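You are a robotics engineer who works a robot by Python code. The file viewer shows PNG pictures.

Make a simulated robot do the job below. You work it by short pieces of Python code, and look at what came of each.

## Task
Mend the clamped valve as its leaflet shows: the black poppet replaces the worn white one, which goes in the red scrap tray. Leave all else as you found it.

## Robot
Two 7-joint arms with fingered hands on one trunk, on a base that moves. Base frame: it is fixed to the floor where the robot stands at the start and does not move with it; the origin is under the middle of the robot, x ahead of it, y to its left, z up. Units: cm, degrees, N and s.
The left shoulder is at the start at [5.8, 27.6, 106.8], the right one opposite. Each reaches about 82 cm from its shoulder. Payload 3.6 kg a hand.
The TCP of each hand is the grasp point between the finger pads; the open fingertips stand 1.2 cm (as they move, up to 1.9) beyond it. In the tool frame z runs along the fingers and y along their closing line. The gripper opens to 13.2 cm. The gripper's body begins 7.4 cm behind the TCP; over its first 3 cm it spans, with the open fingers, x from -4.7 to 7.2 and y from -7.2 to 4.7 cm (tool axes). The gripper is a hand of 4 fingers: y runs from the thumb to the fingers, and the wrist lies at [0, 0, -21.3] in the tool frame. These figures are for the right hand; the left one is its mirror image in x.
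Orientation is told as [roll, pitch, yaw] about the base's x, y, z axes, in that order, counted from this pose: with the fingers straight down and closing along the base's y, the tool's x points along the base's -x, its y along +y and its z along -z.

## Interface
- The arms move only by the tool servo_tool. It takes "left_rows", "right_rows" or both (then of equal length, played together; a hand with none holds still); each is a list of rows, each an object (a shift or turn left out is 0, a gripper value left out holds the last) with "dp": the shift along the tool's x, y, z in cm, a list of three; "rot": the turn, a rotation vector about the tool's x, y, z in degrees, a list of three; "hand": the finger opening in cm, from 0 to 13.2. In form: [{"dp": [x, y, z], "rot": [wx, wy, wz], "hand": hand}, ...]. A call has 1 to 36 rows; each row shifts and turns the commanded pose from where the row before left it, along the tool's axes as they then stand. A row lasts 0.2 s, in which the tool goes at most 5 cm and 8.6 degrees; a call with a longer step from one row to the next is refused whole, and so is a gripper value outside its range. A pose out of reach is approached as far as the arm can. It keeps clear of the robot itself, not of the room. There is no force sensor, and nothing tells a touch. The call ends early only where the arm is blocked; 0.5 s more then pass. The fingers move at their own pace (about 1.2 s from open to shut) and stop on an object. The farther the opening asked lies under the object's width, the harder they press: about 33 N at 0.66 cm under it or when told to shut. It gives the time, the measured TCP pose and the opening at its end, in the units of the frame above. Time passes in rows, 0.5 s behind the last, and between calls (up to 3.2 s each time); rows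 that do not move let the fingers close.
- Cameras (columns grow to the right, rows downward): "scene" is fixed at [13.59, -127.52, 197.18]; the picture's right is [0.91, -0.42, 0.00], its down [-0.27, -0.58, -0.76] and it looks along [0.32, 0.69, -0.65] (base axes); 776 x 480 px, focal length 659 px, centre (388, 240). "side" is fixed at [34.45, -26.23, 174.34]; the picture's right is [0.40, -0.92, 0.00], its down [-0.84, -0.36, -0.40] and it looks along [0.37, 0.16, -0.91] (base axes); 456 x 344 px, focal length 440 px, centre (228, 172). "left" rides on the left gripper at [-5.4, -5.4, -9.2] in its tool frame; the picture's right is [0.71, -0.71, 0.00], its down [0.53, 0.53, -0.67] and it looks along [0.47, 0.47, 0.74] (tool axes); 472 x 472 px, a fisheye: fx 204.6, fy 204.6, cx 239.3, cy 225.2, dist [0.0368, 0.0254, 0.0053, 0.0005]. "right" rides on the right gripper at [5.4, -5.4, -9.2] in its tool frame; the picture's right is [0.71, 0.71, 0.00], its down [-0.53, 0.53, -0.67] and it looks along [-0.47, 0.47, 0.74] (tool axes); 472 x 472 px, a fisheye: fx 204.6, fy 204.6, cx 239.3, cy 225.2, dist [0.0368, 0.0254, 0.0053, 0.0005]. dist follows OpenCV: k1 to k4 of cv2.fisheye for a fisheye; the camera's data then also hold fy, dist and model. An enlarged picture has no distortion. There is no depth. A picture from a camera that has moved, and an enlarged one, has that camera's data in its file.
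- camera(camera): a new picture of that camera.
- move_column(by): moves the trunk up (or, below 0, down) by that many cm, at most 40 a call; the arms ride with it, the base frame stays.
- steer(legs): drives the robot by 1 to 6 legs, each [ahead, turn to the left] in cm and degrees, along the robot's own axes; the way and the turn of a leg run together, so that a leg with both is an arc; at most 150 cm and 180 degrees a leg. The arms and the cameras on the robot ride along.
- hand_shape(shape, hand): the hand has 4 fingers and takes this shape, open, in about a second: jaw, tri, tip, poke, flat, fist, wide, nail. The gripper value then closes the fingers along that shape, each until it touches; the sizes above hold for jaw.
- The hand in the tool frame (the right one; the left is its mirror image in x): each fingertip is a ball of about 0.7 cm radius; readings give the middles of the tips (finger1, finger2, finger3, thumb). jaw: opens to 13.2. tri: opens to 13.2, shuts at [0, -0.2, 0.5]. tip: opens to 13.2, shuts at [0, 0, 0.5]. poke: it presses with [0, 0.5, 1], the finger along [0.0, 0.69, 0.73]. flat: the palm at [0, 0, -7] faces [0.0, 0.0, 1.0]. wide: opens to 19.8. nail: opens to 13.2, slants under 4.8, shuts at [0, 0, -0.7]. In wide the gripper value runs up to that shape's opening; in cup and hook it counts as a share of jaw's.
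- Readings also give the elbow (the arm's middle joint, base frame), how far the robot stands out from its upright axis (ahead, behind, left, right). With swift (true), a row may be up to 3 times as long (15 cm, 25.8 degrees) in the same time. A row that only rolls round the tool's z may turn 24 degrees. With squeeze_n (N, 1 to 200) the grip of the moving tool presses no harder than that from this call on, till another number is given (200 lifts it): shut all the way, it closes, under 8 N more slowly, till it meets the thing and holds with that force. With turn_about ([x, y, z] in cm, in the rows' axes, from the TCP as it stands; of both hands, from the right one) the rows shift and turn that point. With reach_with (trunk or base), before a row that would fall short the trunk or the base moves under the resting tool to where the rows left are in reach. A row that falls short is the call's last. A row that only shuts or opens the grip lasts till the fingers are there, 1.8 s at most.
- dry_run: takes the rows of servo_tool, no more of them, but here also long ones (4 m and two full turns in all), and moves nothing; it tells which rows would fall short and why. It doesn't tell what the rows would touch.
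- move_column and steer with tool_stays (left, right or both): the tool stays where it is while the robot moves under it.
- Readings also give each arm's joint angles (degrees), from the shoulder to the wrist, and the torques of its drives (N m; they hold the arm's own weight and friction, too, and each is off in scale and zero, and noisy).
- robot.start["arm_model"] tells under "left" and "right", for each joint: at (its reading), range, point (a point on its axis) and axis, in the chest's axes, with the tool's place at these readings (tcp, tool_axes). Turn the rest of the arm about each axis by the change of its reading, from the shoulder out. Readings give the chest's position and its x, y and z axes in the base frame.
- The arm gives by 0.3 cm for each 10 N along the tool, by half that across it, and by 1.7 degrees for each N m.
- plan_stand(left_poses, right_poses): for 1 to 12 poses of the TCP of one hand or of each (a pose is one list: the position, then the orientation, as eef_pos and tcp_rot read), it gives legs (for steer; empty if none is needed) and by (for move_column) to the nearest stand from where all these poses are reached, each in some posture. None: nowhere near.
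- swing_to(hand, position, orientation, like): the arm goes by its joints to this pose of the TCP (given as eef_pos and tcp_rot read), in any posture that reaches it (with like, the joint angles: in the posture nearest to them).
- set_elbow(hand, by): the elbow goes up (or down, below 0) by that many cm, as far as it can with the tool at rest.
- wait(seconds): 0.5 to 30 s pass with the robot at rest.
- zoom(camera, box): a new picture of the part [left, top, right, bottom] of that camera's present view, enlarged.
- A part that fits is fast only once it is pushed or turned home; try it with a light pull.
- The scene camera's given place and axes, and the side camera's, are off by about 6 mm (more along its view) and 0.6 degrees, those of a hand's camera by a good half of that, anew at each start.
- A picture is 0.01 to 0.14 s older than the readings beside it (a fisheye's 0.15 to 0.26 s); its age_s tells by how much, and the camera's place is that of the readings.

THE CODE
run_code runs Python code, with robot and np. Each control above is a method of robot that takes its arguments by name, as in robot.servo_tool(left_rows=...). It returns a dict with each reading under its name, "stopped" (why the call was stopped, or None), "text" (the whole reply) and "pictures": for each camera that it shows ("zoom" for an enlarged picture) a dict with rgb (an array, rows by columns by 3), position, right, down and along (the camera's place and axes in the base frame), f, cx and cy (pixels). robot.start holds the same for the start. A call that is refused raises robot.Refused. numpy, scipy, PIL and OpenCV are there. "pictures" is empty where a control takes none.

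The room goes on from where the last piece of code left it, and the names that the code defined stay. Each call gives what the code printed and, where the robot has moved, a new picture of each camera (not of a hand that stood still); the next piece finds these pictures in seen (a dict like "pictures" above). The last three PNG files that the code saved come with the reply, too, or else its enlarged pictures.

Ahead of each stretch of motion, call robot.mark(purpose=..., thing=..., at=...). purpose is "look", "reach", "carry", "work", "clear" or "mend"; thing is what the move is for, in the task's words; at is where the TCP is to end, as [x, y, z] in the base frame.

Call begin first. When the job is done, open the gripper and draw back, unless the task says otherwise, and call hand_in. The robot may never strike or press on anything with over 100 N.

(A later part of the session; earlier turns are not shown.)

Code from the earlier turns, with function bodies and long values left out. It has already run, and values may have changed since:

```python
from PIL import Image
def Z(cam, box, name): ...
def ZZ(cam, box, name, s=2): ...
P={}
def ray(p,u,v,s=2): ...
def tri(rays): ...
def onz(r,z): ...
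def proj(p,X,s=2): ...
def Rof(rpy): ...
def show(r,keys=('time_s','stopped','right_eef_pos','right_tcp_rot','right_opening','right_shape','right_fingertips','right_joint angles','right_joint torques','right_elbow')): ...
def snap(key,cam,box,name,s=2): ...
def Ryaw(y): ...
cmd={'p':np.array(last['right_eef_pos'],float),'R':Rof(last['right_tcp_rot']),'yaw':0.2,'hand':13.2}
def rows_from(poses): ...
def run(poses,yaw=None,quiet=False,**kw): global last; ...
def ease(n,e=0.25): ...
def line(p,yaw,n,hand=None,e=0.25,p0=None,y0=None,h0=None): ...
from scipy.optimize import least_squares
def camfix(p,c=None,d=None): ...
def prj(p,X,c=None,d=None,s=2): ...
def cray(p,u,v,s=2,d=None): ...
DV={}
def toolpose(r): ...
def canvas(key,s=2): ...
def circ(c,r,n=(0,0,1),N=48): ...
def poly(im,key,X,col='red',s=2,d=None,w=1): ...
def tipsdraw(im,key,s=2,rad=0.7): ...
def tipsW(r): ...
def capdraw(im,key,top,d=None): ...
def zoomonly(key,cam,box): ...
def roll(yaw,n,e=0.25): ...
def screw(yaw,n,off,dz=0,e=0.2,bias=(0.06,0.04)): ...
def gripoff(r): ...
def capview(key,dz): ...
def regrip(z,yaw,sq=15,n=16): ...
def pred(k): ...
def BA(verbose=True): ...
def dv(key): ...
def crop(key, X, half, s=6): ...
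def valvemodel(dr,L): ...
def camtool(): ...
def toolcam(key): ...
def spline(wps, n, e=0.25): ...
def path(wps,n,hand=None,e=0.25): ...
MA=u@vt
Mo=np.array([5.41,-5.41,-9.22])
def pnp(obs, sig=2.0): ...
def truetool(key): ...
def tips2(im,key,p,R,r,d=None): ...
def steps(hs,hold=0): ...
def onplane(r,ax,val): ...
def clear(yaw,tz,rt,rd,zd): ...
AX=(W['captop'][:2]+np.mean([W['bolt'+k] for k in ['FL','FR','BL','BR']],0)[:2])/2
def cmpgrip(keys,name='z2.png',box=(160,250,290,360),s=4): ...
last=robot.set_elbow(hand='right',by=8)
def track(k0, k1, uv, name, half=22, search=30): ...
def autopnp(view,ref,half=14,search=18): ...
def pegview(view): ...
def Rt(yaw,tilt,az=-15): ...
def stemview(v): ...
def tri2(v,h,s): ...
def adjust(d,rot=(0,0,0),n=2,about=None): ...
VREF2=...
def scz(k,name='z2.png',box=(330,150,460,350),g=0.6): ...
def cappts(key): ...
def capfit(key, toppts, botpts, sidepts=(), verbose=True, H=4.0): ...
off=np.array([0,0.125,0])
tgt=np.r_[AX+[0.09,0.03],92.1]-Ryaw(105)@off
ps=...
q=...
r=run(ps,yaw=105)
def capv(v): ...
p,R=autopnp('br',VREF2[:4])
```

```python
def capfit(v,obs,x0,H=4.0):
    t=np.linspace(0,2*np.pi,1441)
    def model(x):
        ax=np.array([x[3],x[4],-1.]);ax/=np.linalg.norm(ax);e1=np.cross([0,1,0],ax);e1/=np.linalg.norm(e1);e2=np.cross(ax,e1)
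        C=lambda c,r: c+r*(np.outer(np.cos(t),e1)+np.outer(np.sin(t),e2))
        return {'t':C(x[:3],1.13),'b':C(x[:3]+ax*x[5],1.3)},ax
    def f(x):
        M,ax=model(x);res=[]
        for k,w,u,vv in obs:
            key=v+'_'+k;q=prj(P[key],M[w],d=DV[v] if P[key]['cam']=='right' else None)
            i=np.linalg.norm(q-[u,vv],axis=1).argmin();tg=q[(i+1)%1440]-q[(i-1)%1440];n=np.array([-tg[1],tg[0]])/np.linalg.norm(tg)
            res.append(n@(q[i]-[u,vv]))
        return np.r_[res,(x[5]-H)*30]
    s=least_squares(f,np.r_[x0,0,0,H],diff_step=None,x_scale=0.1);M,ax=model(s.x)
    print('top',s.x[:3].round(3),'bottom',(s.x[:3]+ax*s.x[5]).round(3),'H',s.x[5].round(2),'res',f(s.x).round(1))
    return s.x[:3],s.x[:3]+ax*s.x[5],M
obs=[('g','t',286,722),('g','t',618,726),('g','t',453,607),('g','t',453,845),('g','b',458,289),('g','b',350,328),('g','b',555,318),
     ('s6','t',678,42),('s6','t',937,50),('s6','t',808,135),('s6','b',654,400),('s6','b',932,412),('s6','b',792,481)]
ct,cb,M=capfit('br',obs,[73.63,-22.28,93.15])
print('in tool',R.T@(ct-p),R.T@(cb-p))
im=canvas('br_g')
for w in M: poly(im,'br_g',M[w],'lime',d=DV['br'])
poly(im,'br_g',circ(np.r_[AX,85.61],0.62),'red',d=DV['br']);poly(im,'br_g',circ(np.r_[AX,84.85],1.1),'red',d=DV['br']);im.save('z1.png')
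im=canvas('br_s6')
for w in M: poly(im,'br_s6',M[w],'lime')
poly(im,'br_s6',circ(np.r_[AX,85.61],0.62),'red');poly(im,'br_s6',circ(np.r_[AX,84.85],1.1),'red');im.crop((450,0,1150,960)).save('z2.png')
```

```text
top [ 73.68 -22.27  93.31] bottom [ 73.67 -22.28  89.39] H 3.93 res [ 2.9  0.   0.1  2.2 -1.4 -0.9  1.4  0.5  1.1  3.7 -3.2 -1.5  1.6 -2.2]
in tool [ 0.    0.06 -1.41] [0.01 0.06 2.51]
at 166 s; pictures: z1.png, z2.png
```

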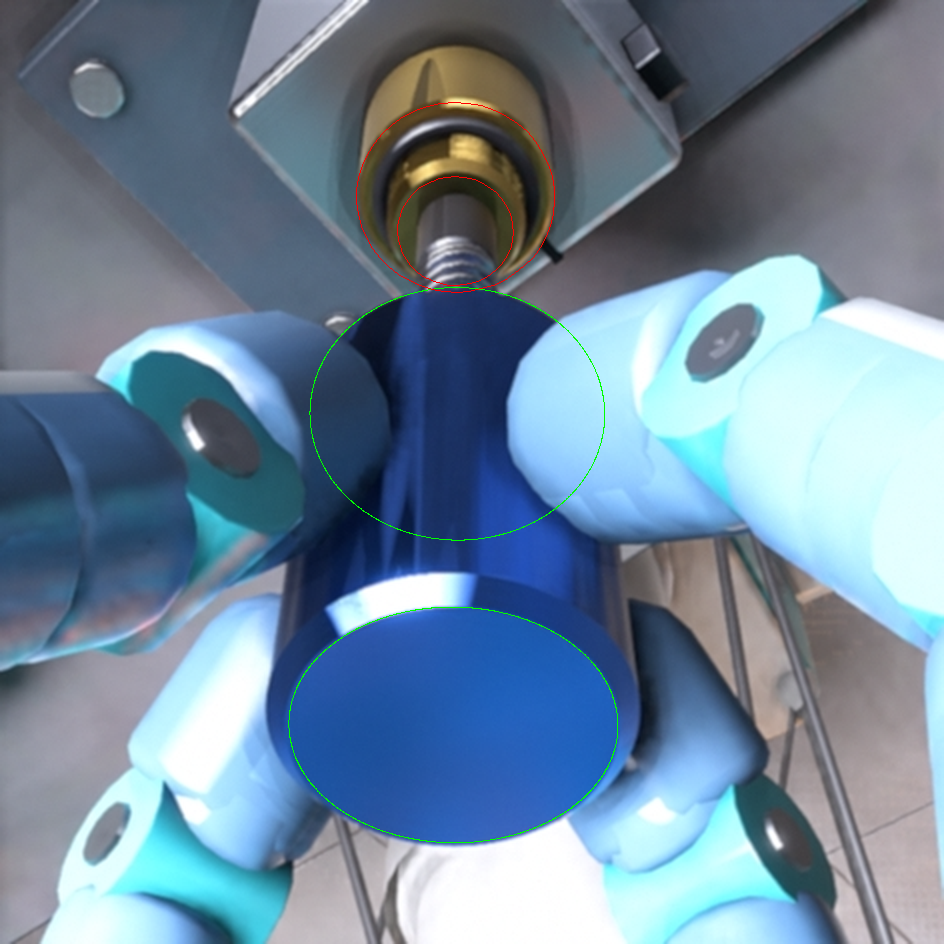

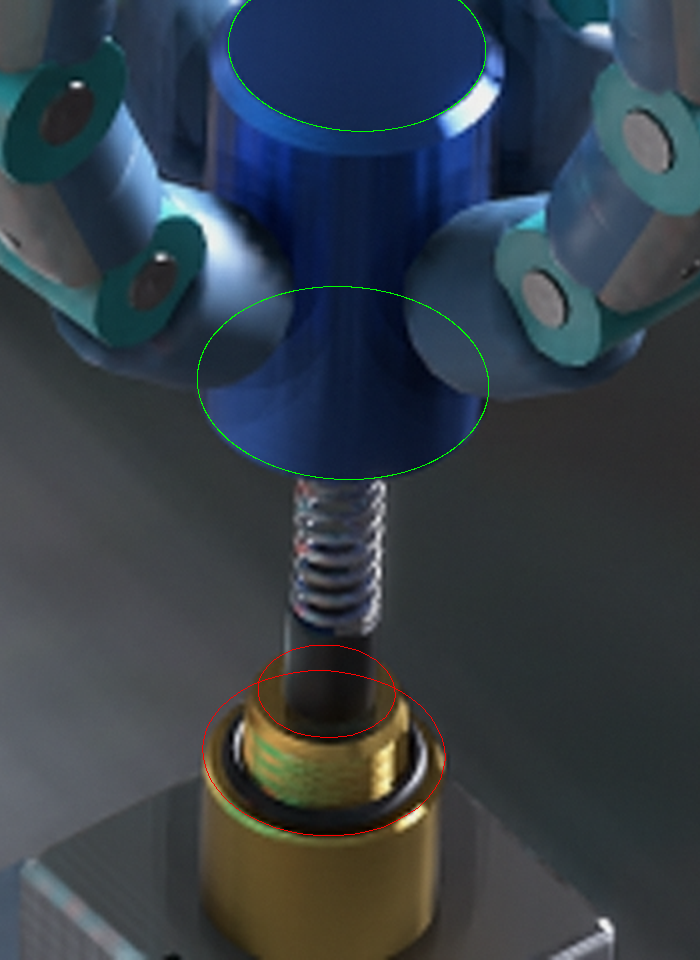

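```python
r=run(line(cmd['p']+[-0.02,0.03,-3.45],105,7),yaw=105)
capv('bs');p,R=autopnp('bs',VREF2[:4]);print('neck in tool',R.T@(np.r_[AX,85.61]-p))
im=canvas('bs_s6');top=p+R@np.array([0,0.06,-1.41]);print(top)
capdraw(im,'bs_s6',np.r_[AX,top[2]]);im.crop((450,0,1150,960)).save('z2.png')
im=canvas('bs_g');capdraw(im,'bs_g',np.r_[AX,top[2]],d=DV['bs']);im.save('z1.png')
```

```text
time_s : 167.7
stopped : None
right_eef_pos : [73.9, -22.14, 88.49]
right_tcp_rot : [0.2, 0.0, 105.0]
right_opening : 2.06
right_shape : jaw
right_fingertips : [[1.62, -0.04, 0.45], [0.0, 1.72, 0.55], [-1.63, -0.03, 0.48], [-0.02, -1.47, 0.43]]
right_joint angles : [93.1, 51.8, -104.7, 95.3, 99.8, -61.7, -137.5]
right_joint torques : [13.31, 5.82, 5.15, -2.16, -0.13, 0.12, -0.18]
right_elbow : [57.82, -42.15, 123.37]
cmd [ 73.85 -22.15  88.65] 105 err [ 0.05  0.01 -0.16] [-0.05  0.19  0.  ]
pnp bs [-0.03 -0.02  0.02 -0.02  0.03  0.01] sd [0.04 0.04 0.05 0.1  0.1  0.1 ] res px [-0.   0.9  0.6  0.1 -0.3  0.3  0.1 -1. ]
true tool [ 73.84 -22.12  88.48] [-0.2   0.19 -0.01] minus cmd [-0.01  0.03 -0.17]
neck in tool [0.06 0.2  2.87]
[ 73.79 -22.13  89.89]
at 168 s; pictures: scene, right, side, z2.png, z1.png
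```

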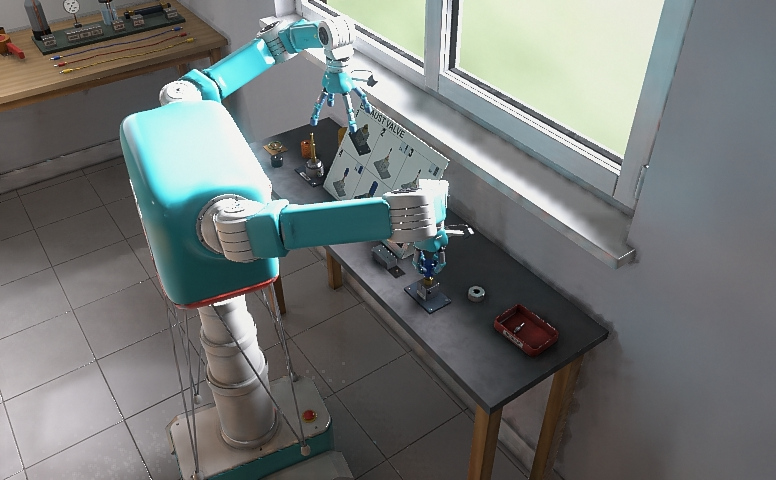

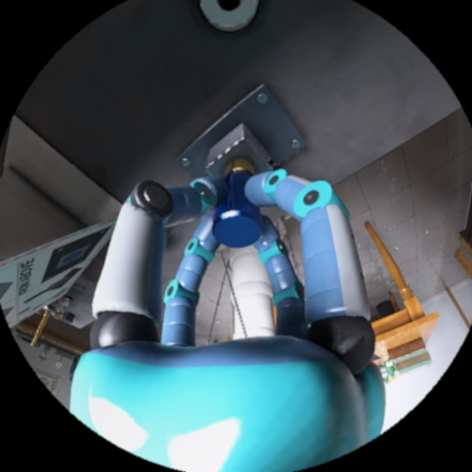

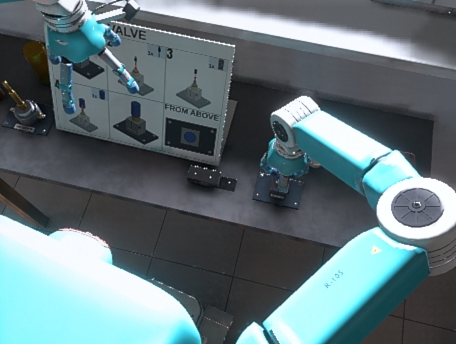

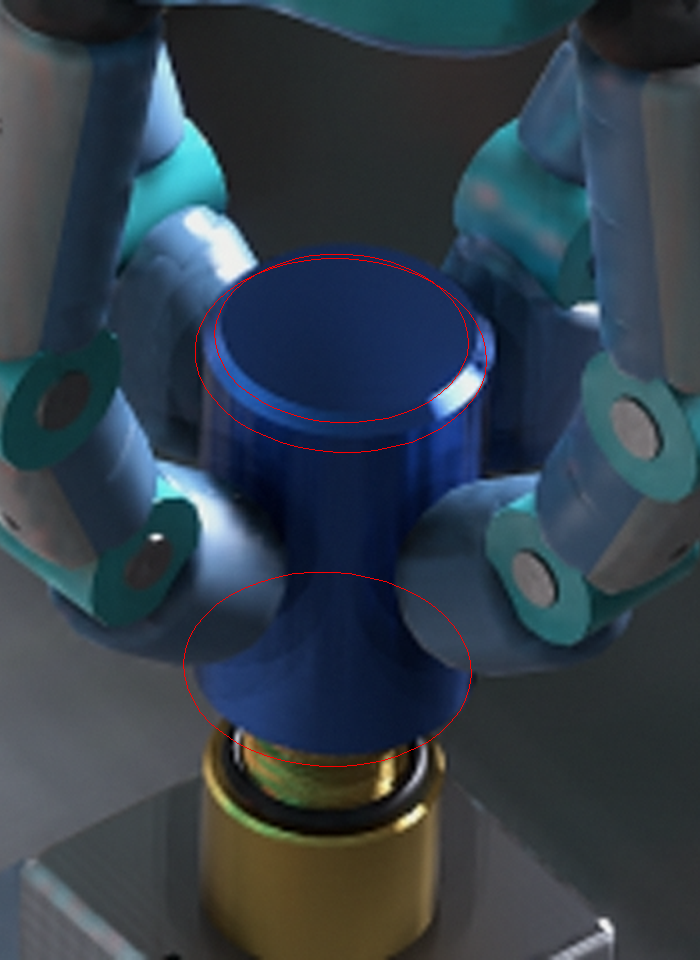

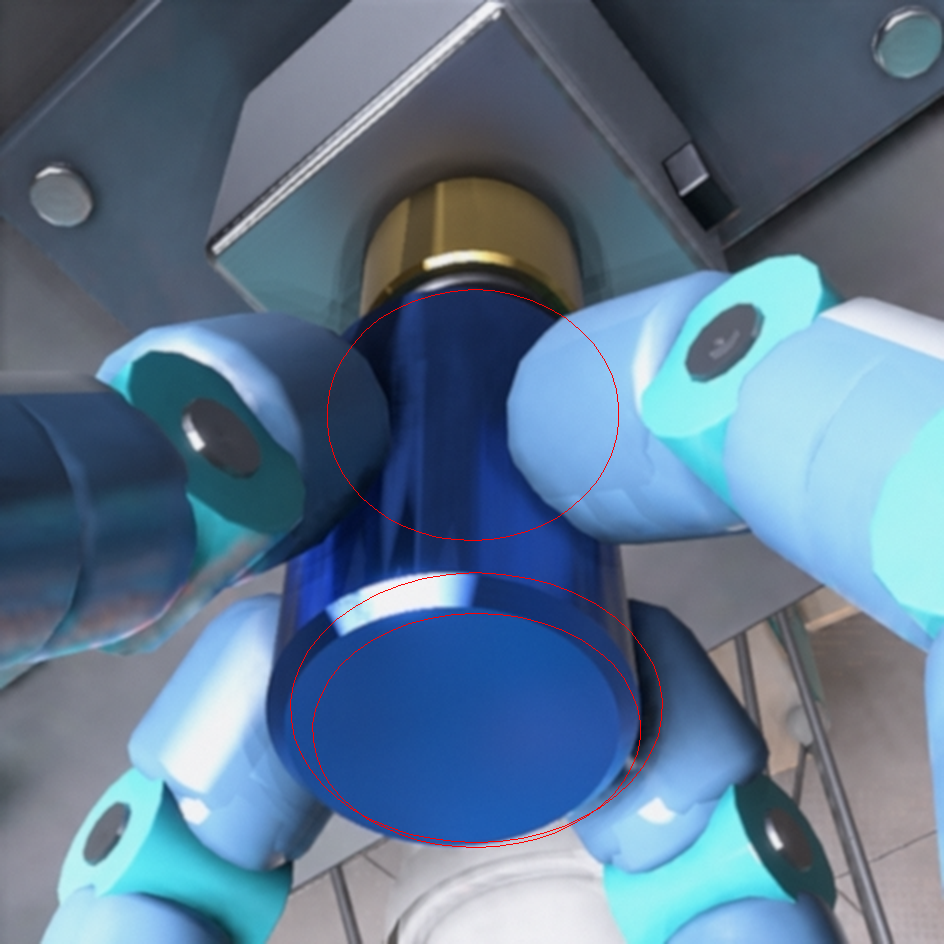

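```python
r=run(line(cmd['p']+[-0.12,-0.10,-0.2],105,2),yaw=105)
def capchk(v):
    capv(v);p,R=autopnp(v,VREF2[:4]);print('neck in tool',R.T@(np.r_[AX,85.61]-p))
    im=canvas(v+'_s6');top=p+R@np.array([0,0.06,-1.41]);print('cap top',top)
    capdraw(im,v+'_s6',np.r_[AX,top[2]]);im.crop((450,0,1150,960)).save('z2.png')
    im=canvas(v+'_g');capdraw(im,v+'_g',np.r_[AX,top[2]],d=DV[v]);im.save('z1.png')
capchk('bt')
```

```text
time_s : 168.7
stopped : None
right_eef_pos : [73.86, -22.35, 88.18]
right_tcp_rot : [0.2, 0.0, 105.0]
right_opening : 2.06
right_shape : jaw
right_fingertips : [[1.62, -0.04, 0.45], [0.0, 1.72, 0.55], [-1.63, -0.03, 0.48], [-0.02, -1.47, 0.43]]
right_joint angles : [92.9, 52.0, -104.8, 95.5, 99.5, -61.4, -137.4]
right_joint torques : [13.8, 6.22, 4.57, -1.5, -0.12, 0.13, -0.21]
right_elbow : [57.43, -42.32, 123.21]
cmd [ 73.73 -22.25  88.45] 105 err [ 0.13 -0.1  -0.27] [-0.05  0.19  0.  ]
pnp bt [ 0.03 -0.03  0.05 -0.01 -0.02  0.  ] sd [0.04 0.04 0.05 0.1  0.1  0.1 ] res px [ 0.4  1.   0.3 -0.2 -1.4  0.3  0.7 -1.1]
true tool [ 73.77 -22.21  88.29] [-0.19  0.17  0.06] minus cmd [ 0.03  0.04 -0.16]
neck in tool [-0.    0.1   2.68]
cap top [ 73.71 -22.22  89.7 ]
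at 169 s; pictures: scene, side, z2.png, z1.png
```

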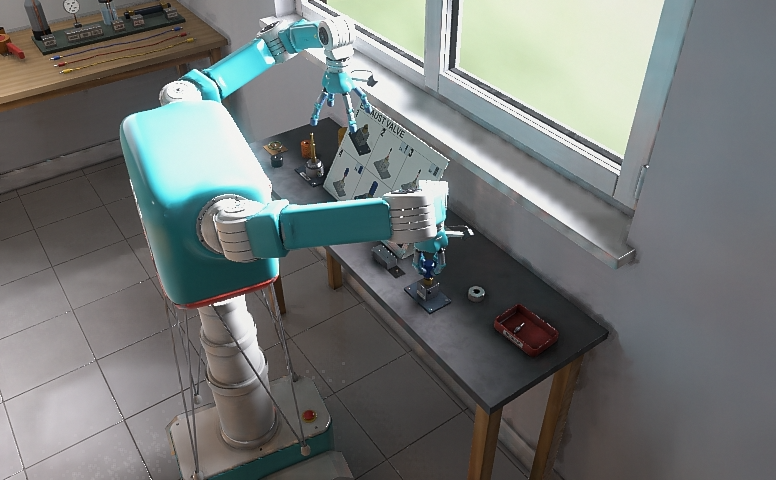

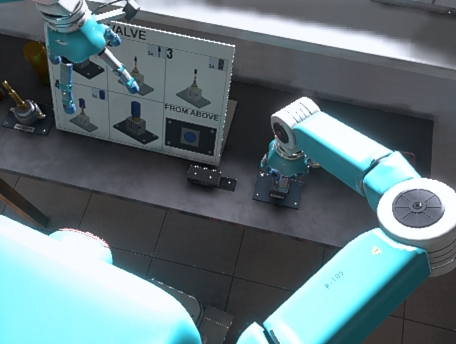

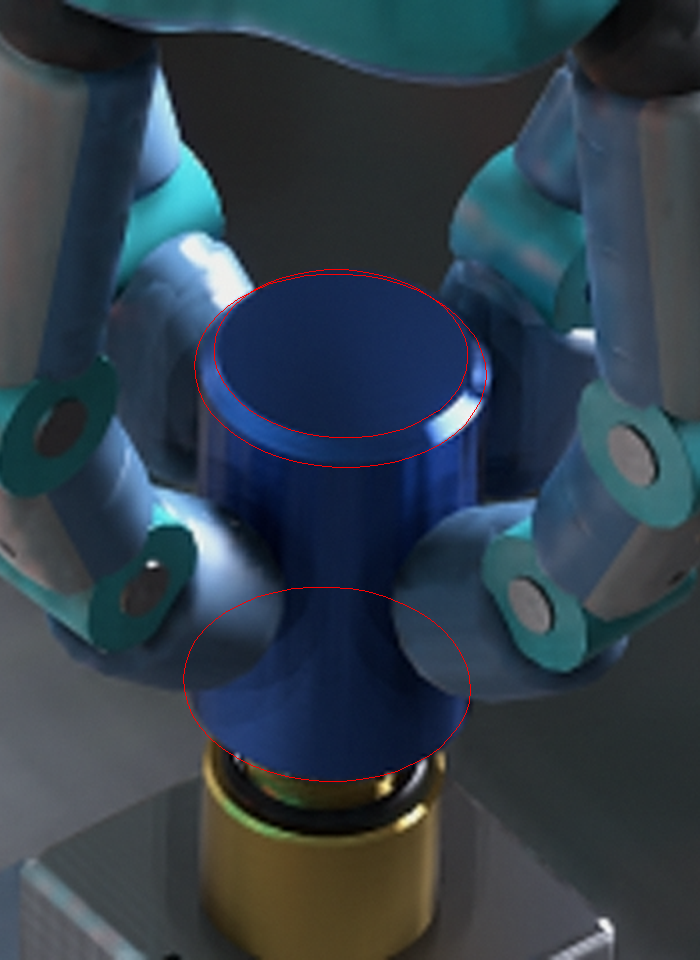

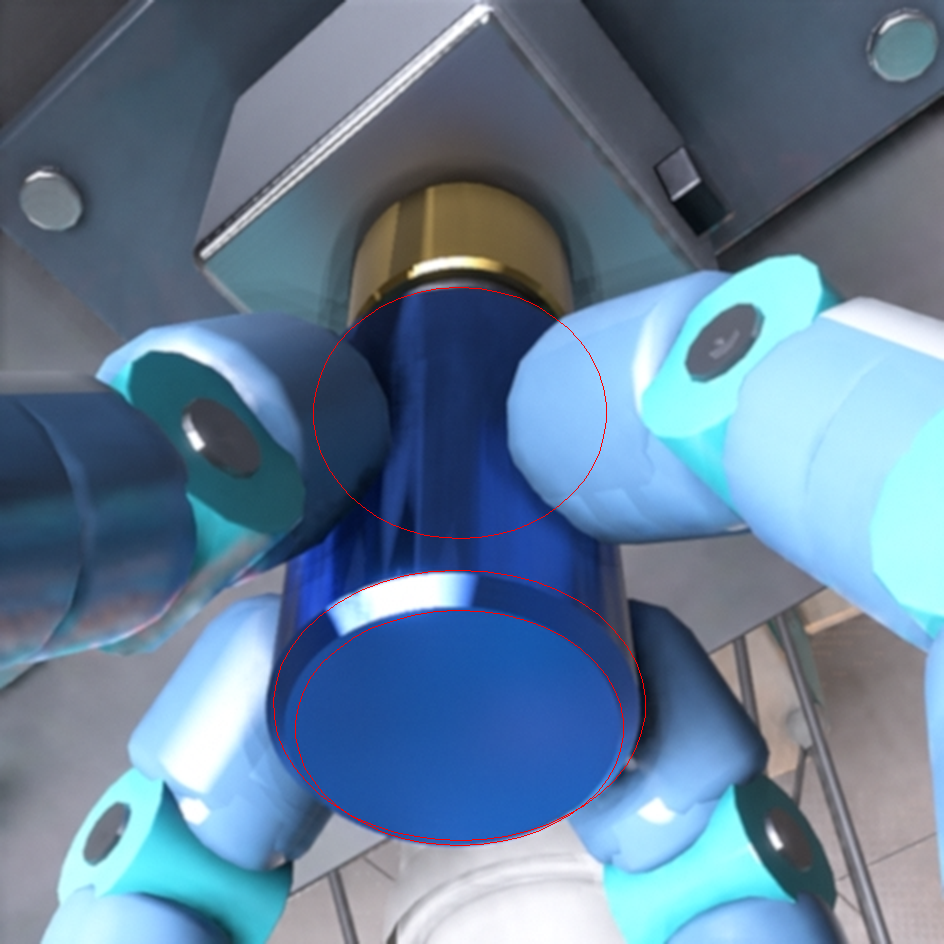

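```python
r=run(line(cmd['p']+[-0.03,-0.01,-0.5],105,3),yaw=105)
capchk('bu')
```

```text
time_s : 169.5
stopped : None
right_eef_pos : [73.68, -22.19, 88.05]
right_tcp_rot : [0.0, 0.1, 105.0]
right_opening : 2.07
right_shape : jaw
right_fingertips : [[1.62, -0.04, 0.45], [0.0, 1.72, 0.55], [-1.63, -0.03, 0.48], [-0.02, -1.47, 0.43]]
right_joint angles : [92.5, 51.9, -104.9, 95.5, 99.0, -61.1, -137.2]
right_joint torques : [12.08, 5.37, 3.75, -1.36, -0.06, 0.08, -0.15]
right_elbow : [58.01, -42.18, 122.99]
cmd [ 73.7  -22.26  87.95] 105 err [-0.02  0.07  0.1 ] [-0.1  -0.03 -0.  ]
pnp bu [-0.1  -0.03 -0.   -0.02  0.08  0.03] sd [0.04 0.04 0.05 0.1  0.1  0.1 ] res px [ 0.1  0.1  0.5  1.1  0.4  0.2 -0.1 -1. ]
true tool [ 73.72 -22.23  87.99] [-0.1   0.11  0.  ] minus cmd [0.02 0.03 0.04]
neck in tool [-0.01  0.06  2.38]
cap top [ 73.67 -22.24  89.4 ]
at 169 s; pictures: scene, right, side, z2.png, z1.png
```

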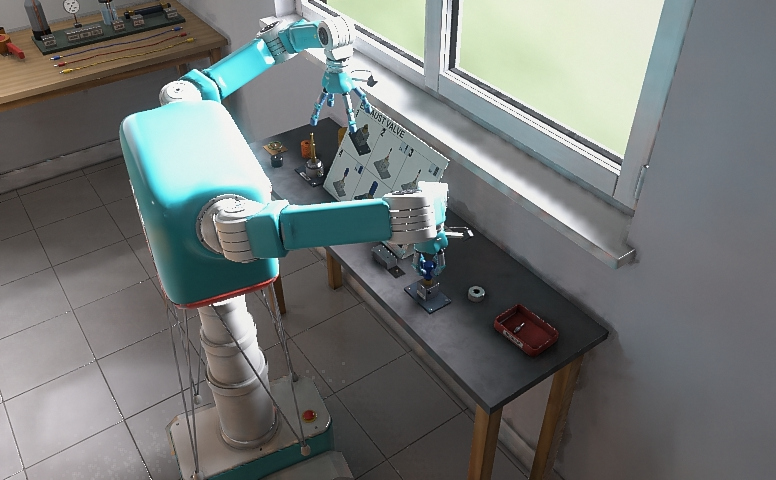

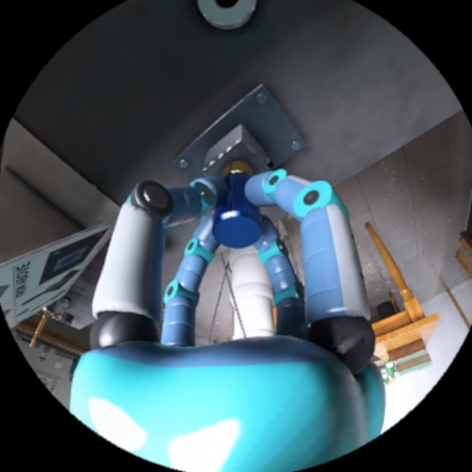

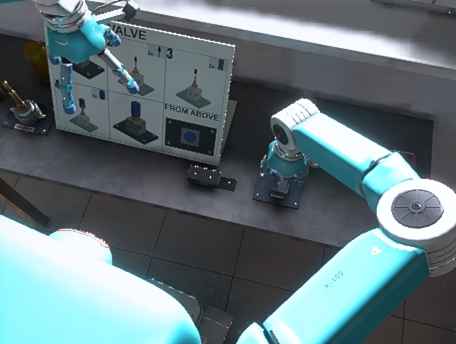

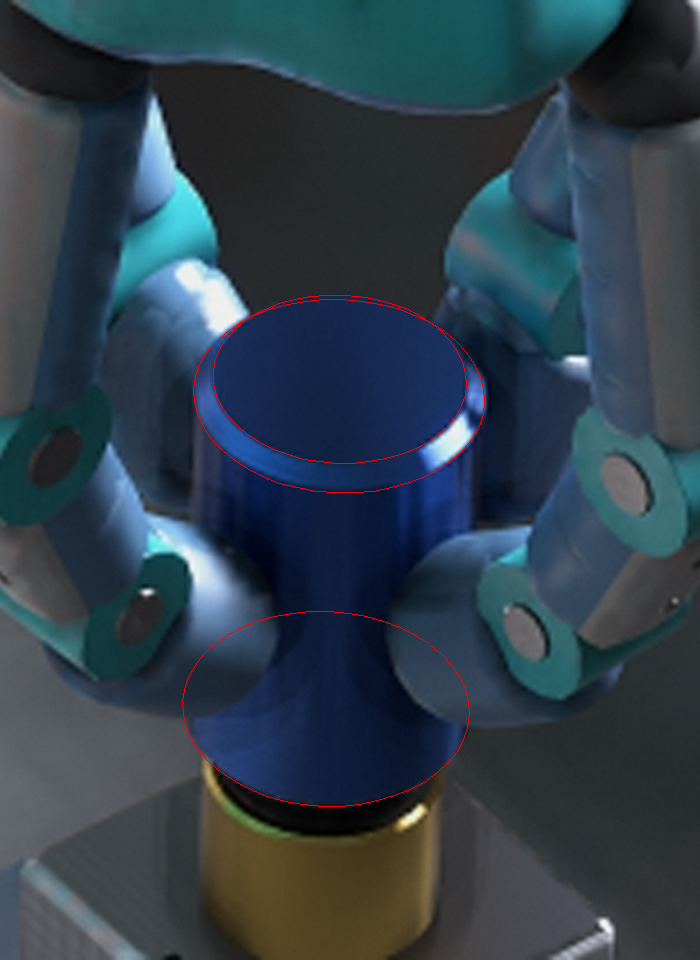

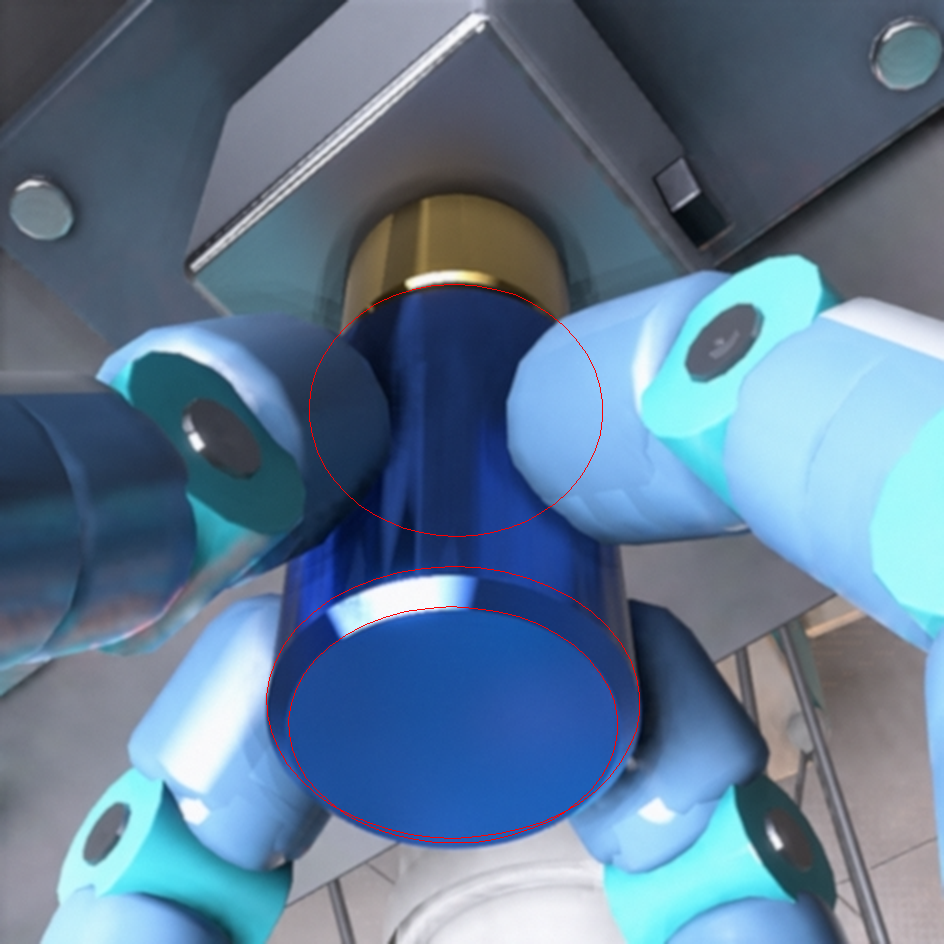

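```python
robot.mark(purpose='work',thing='blue cap',at=[73.68,-22.22,87.9])
ps=screw(-200,18,(0,0.06),dz=-0.12,bias=(0.03,0.0))
print(robot.dry_run(right_rows=rows_from(ps))['text'])
r=run(ps,yaw=-200,swift=True)
def capz(v,dz=None):
    zoomonly(v+'_s6','scene',[408,250,448,285]);zoomonly(v+'_g','right',[180,140,300,260])
    k=v+'_s6';im=canvas(k)
    for z,c in ((88.98,'lime'),(89.40,'red')):
        poly(im,k,circ(np.r_[AX,z],1.13),c);poly(im,k,circ(np.r_[AX,z-4.0],1.3),c)
    im.crop((550,200,1050,960)).resize((750,1140),Image.BICUBIC).save('z2.png');canvas(v+'_g').save('z1.png')
capz('bv')
```

```text
every row is in reach
right fingertips at the last pose, as now bent (base frame): [[75.2, -22.8, 87.1], [73.1, -23.8, 87.1], [72.2, -21.7, 87.1], [74.2, -20.8, 87.1]]
time_s : 173.5
stopped : None
right_eef_pos : [73.59, -22.26, 87.79]
right_tcp_rot : [0.1, 0.3, 159.4]
right_opening : 2.23
right_shape : jaw
right_fingertips : [[1.62, -0.04, 0.45], [0.0, 1.72, 0.55], [-1.66, 0.0, 0.4], [0.04, -1.54, 0.38]]
right_joint angles : [108.8, 43.3, -131.0, 95.0, 118.1, -42.8, 161.4]
right_joint torques : [11.27, 4.05, 2.02, -1.65, 0.0, 0.26, -0.15]
right_elbow : [58.6, -36.61, 129.46]
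cmd [ 73.71 -22.18  87.83] -200 err [-0.12 -0.08 -0.04] [-0.2  -0.25 -0.6 ]
at 173 s; pictures: scene, right, side, z2.png, z1.png
```

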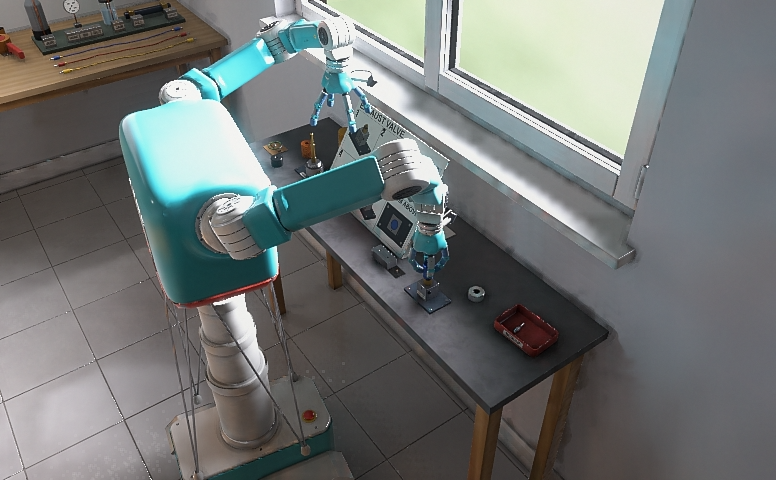

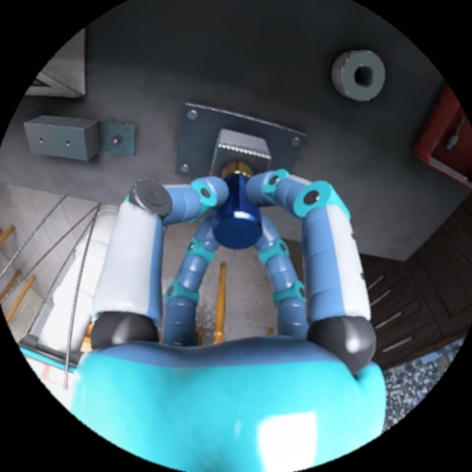

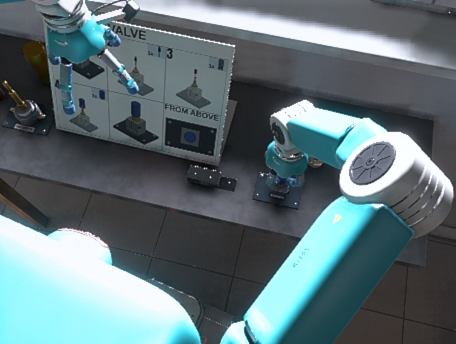

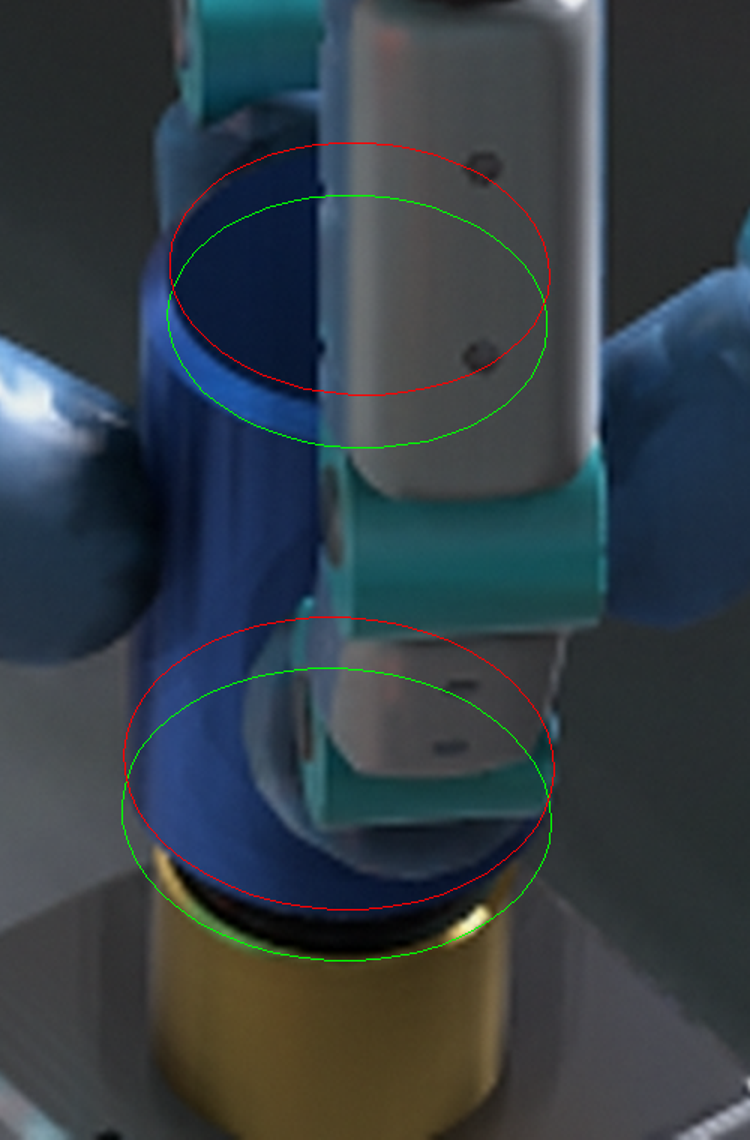

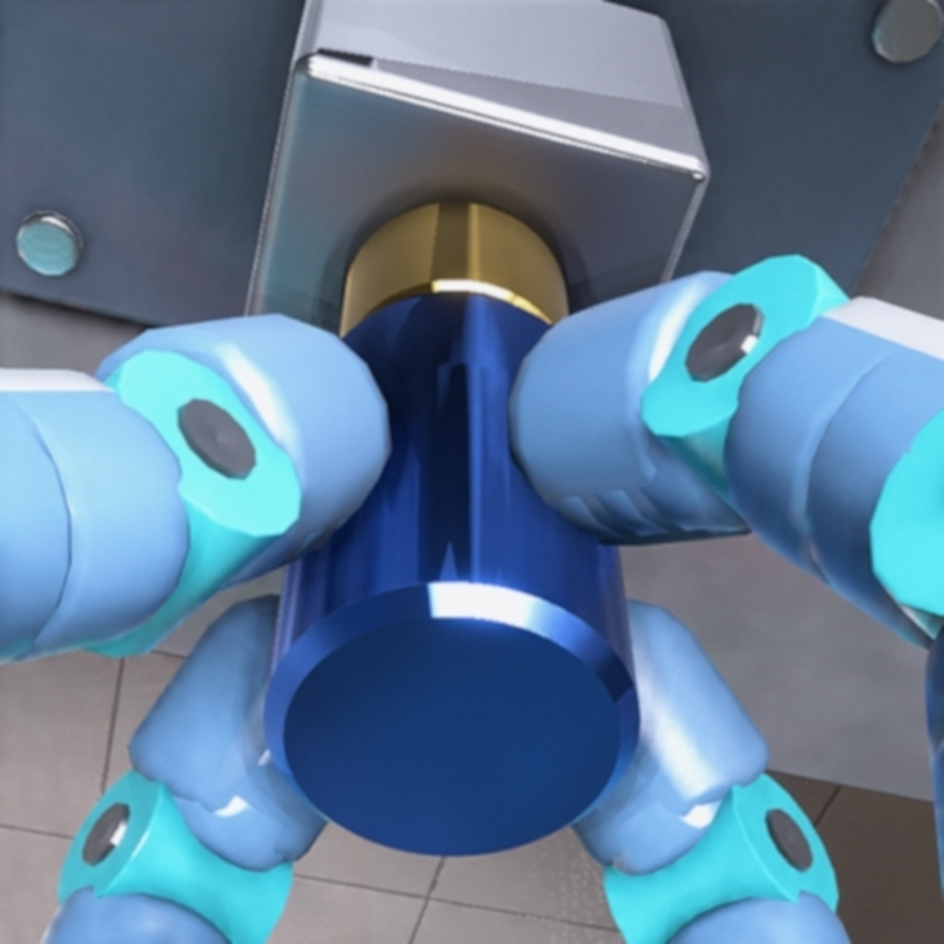

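```python
def regrip2(z,yaw,sq=15,n=16,h=3.5):
    c=np.r_[AX+[0.03,0.01],z]
    ps=[(cmd['p'].copy(),cmd['R'].copy(),h)]+[(p,R,h) for p,R,_ in line(c,yaw,n,None,e=0.15)]
    d=robot.dry_run(right_rows=rows_from(ps))['text']
    if not d.startswith('every row'): print(d);return None
    r=run(ps,yaw=yaw,swift=True,quiet=True)
    if r['stopped']: return None
    r=run([(cmd['p'].copy(),cmd['R'].copy(),0.0)],squeeze_n=sq,quiet=True)
    print('grip',r['right_eef_pos'],r['right_opening'],r['right_fingertips'],r['right_joint angles'],r['right_joint torques'])
    return r
robot.mark(purpose='work',thing='blue cap',at=[73.68,-22.22,88.0])
r=regrip2(88.15,128)
capz('bw')
```

```text
grip [73.59, -22.25, 87.8] 2.26 [[1.75, 0.0, 0.46], [0.0, 1.65, 0.45], [-1.62, 0.01, 0.49], [-0.06, -1.75, 0.32]] [91.1, 52.2, -102.8, 95.7, 97.8, -62.4, -159.4] [13.57, 5.31, 4.93, -1.84, -0.16, 0.39, -0.15]
at 179 s; pictures: scene, right, side, z2.png, z1.png
```

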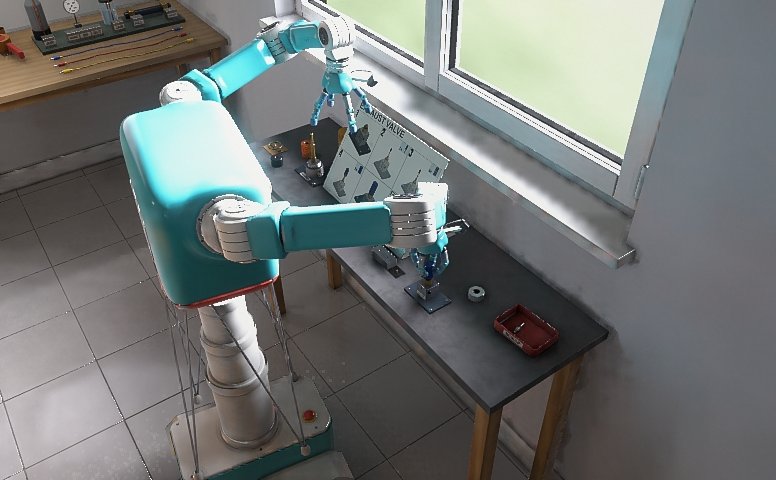

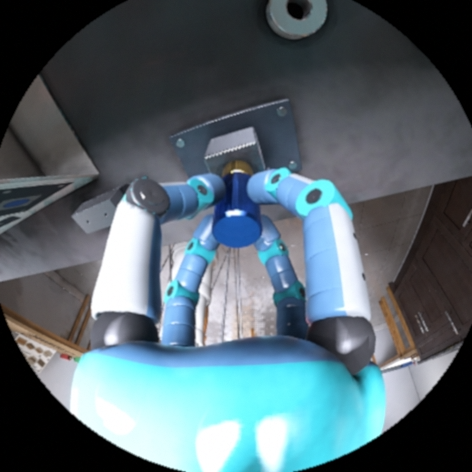

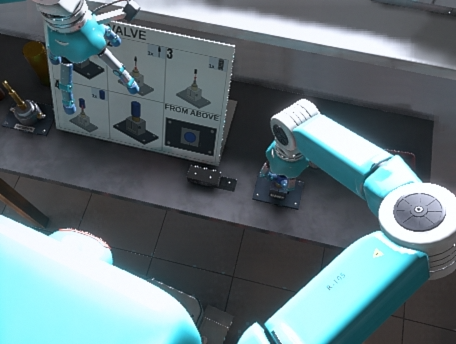

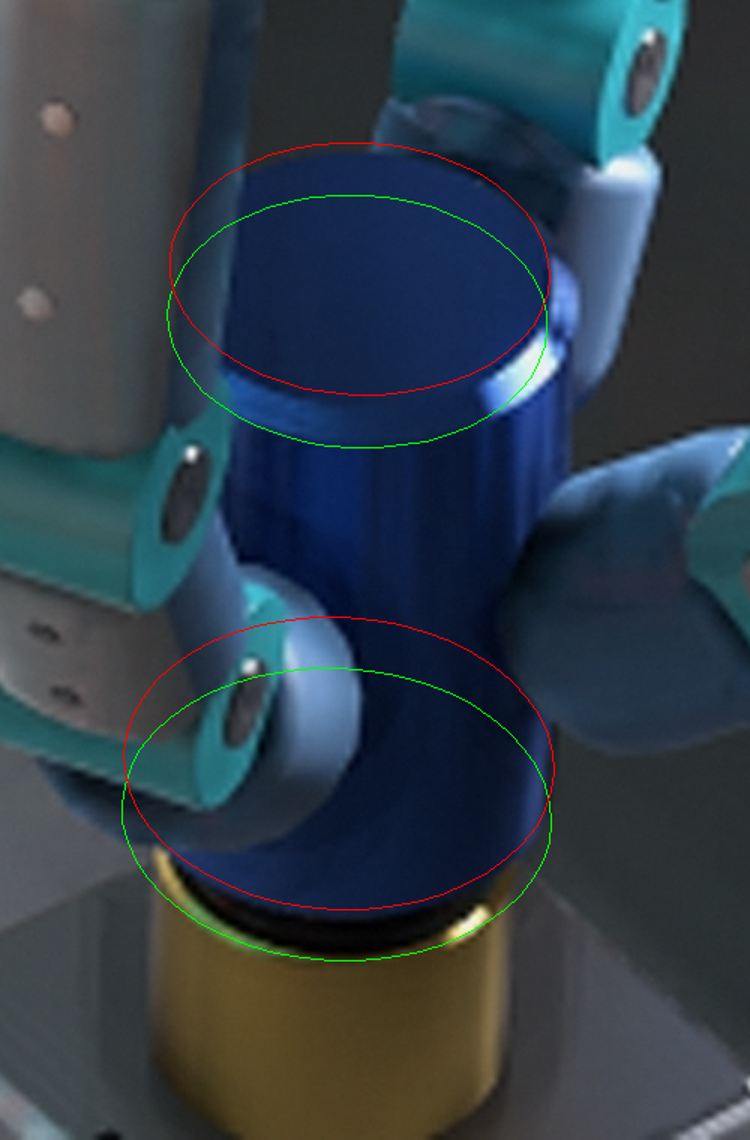

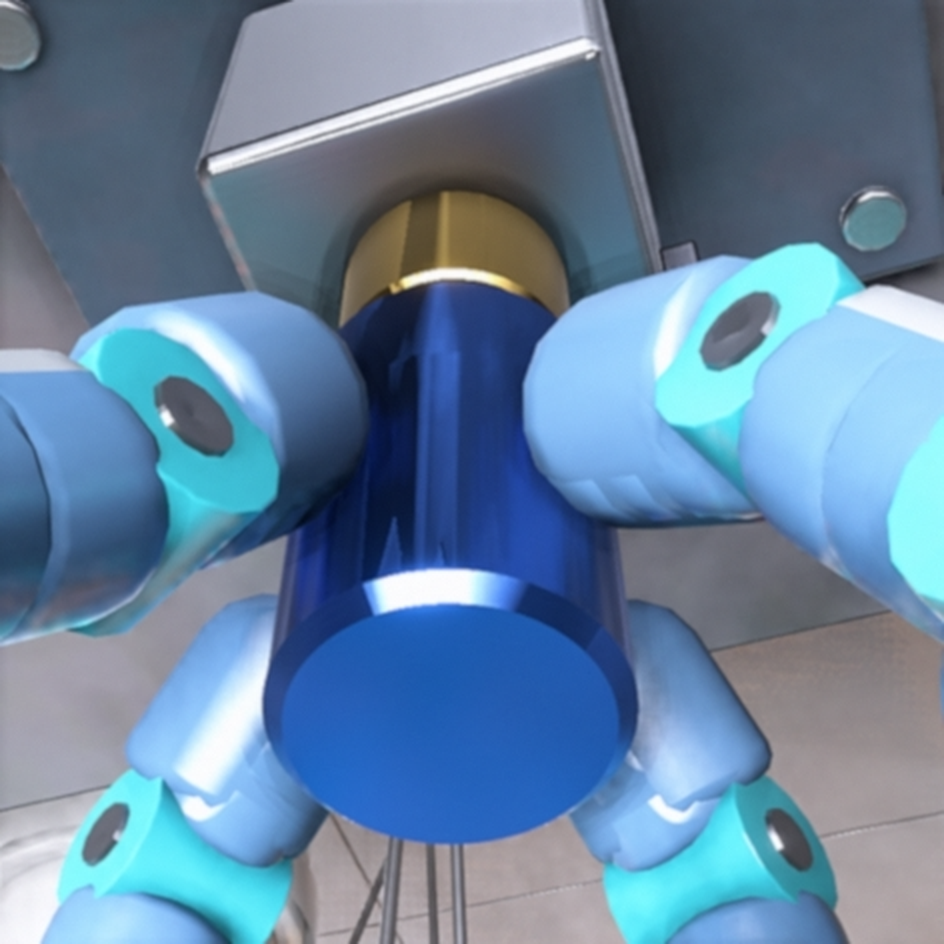

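```python
r=run(screw(-205,18,(0.02,0.02),dz=-0.2,bias=(0.04,0.01)),yaw=-205,swift=True)
capz('bx')
```

```text
time_s : 183.6
stopped : None
right_eef_pos : [73.64, -22.23, 87.66]
right_tcp_rot : [0.1, 0.1, 154.9]
right_opening : 2.35
right_shape : jaw
right_fingertips : [[1.61, -0.03, 0.45], [-0.02, 1.65, 0.46], [-1.62, 0.01, 0.49], [0.04, -1.58, 0.44]]
right_joint angles : [108.9, 43.7, -130.6, 95.2, 118.1, -43.3, 165.8]
right_joint torques : [14.56, 5.15, 4.09, -4.52, -0.19, 0.39, -0.13]
right_elbow : [58.4, -36.79, 129.21]
cmd [ 73.69 -22.2   87.95] -205 err [-0.05 -0.03 -0.29] [-0.13 -0.05 -0.1 ]
at 184 s; pictures: scene, right, side, z2.png, z1.png
```

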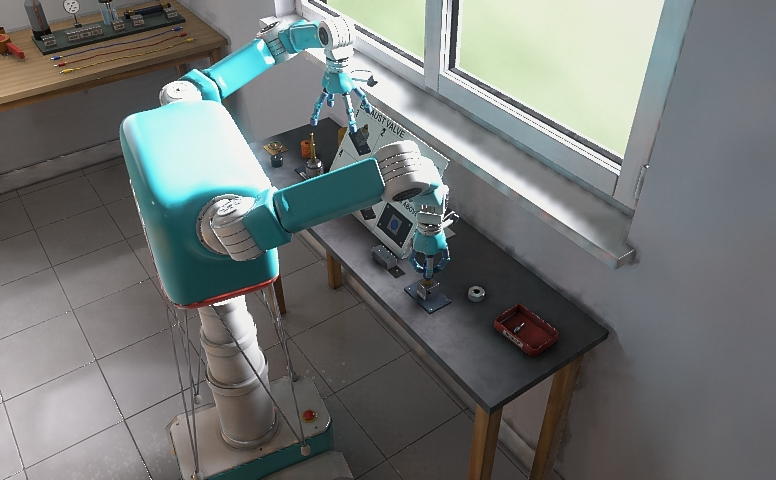

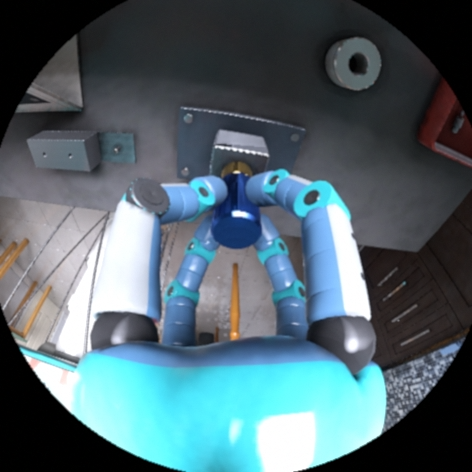

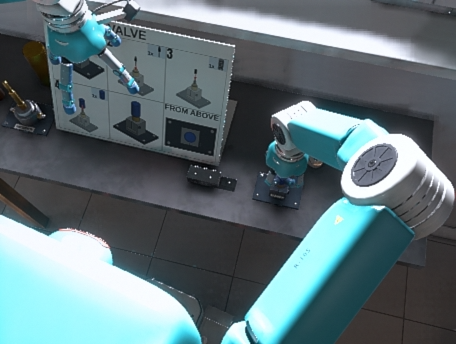

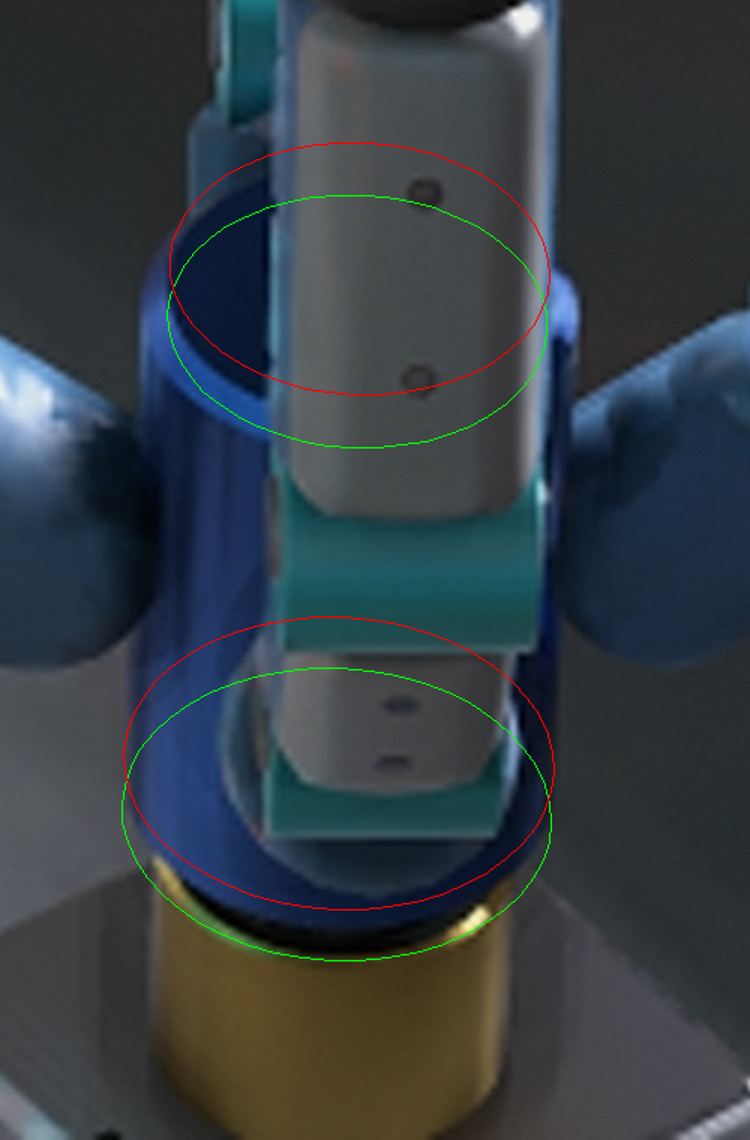

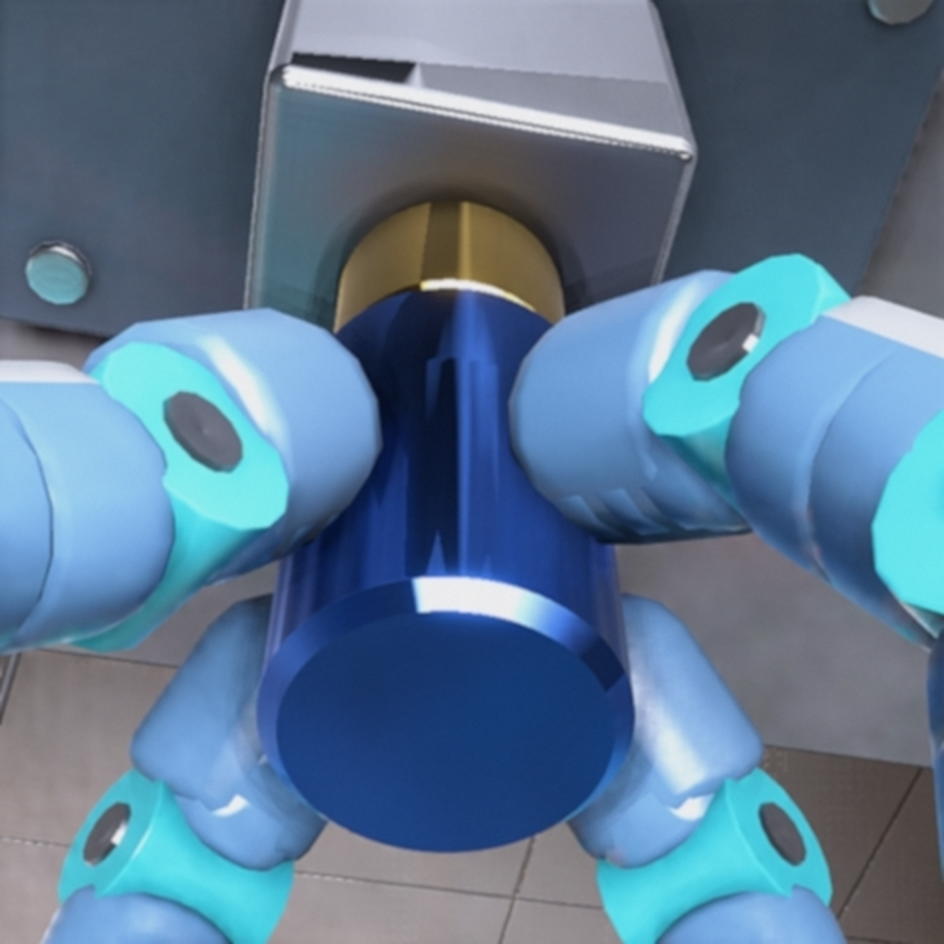

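```python
r=regrip2(88.05,130)
r=run(screw(-205,18,(0.02,0.03),dz=-0.25,bias=(0.04,0.01)),yaw=-205,swift=True)
capz('by')
```

```text
grip [73.55, -22.1, 87.62] 2.24 [[1.74, 0.06, 0.5], [-0.1, 1.62, 0.5], [-1.64, 0.04, 0.47], [0.05, -1.69, 0.34]] [90.6, 52.2, -102.1, 95.8, 97.1, -63.0, -160.9] [14.3, 5.88, 5.6, -1.91, -0.05, 0.33, -0.22]
time_s : 193.7
stopped : None
right_eef_pos : [73.68, -22.18, 87.61]
right_tcp_rot : [0.2, -0.1, 154.7]
right_opening : 2.23
right_shape : jaw
right_fingertips : [[1.74, 0.02, 0.42], [-0.01, 1.58, 0.5], [-1.64, 0.04, 0.47], [0.05, -1.69, 0.34]]
right_joint angles : [108.5, 43.7, -130.2, 94.8, 118.2, -43.7, 165.7]
right_joint torques : [13.39, 4.47, 3.2, -3.62, -0.1, 0.58, -0.13]
right_elbow : [58.28, -36.54, 129.13]
cmd [ 73.7 -22.2  87.8] -205 err [-0.02  0.02 -0.19] [-0.14  0.18 -0.3 ]
at 194 s; pictures: scene, side, z2.png, z1.png
```

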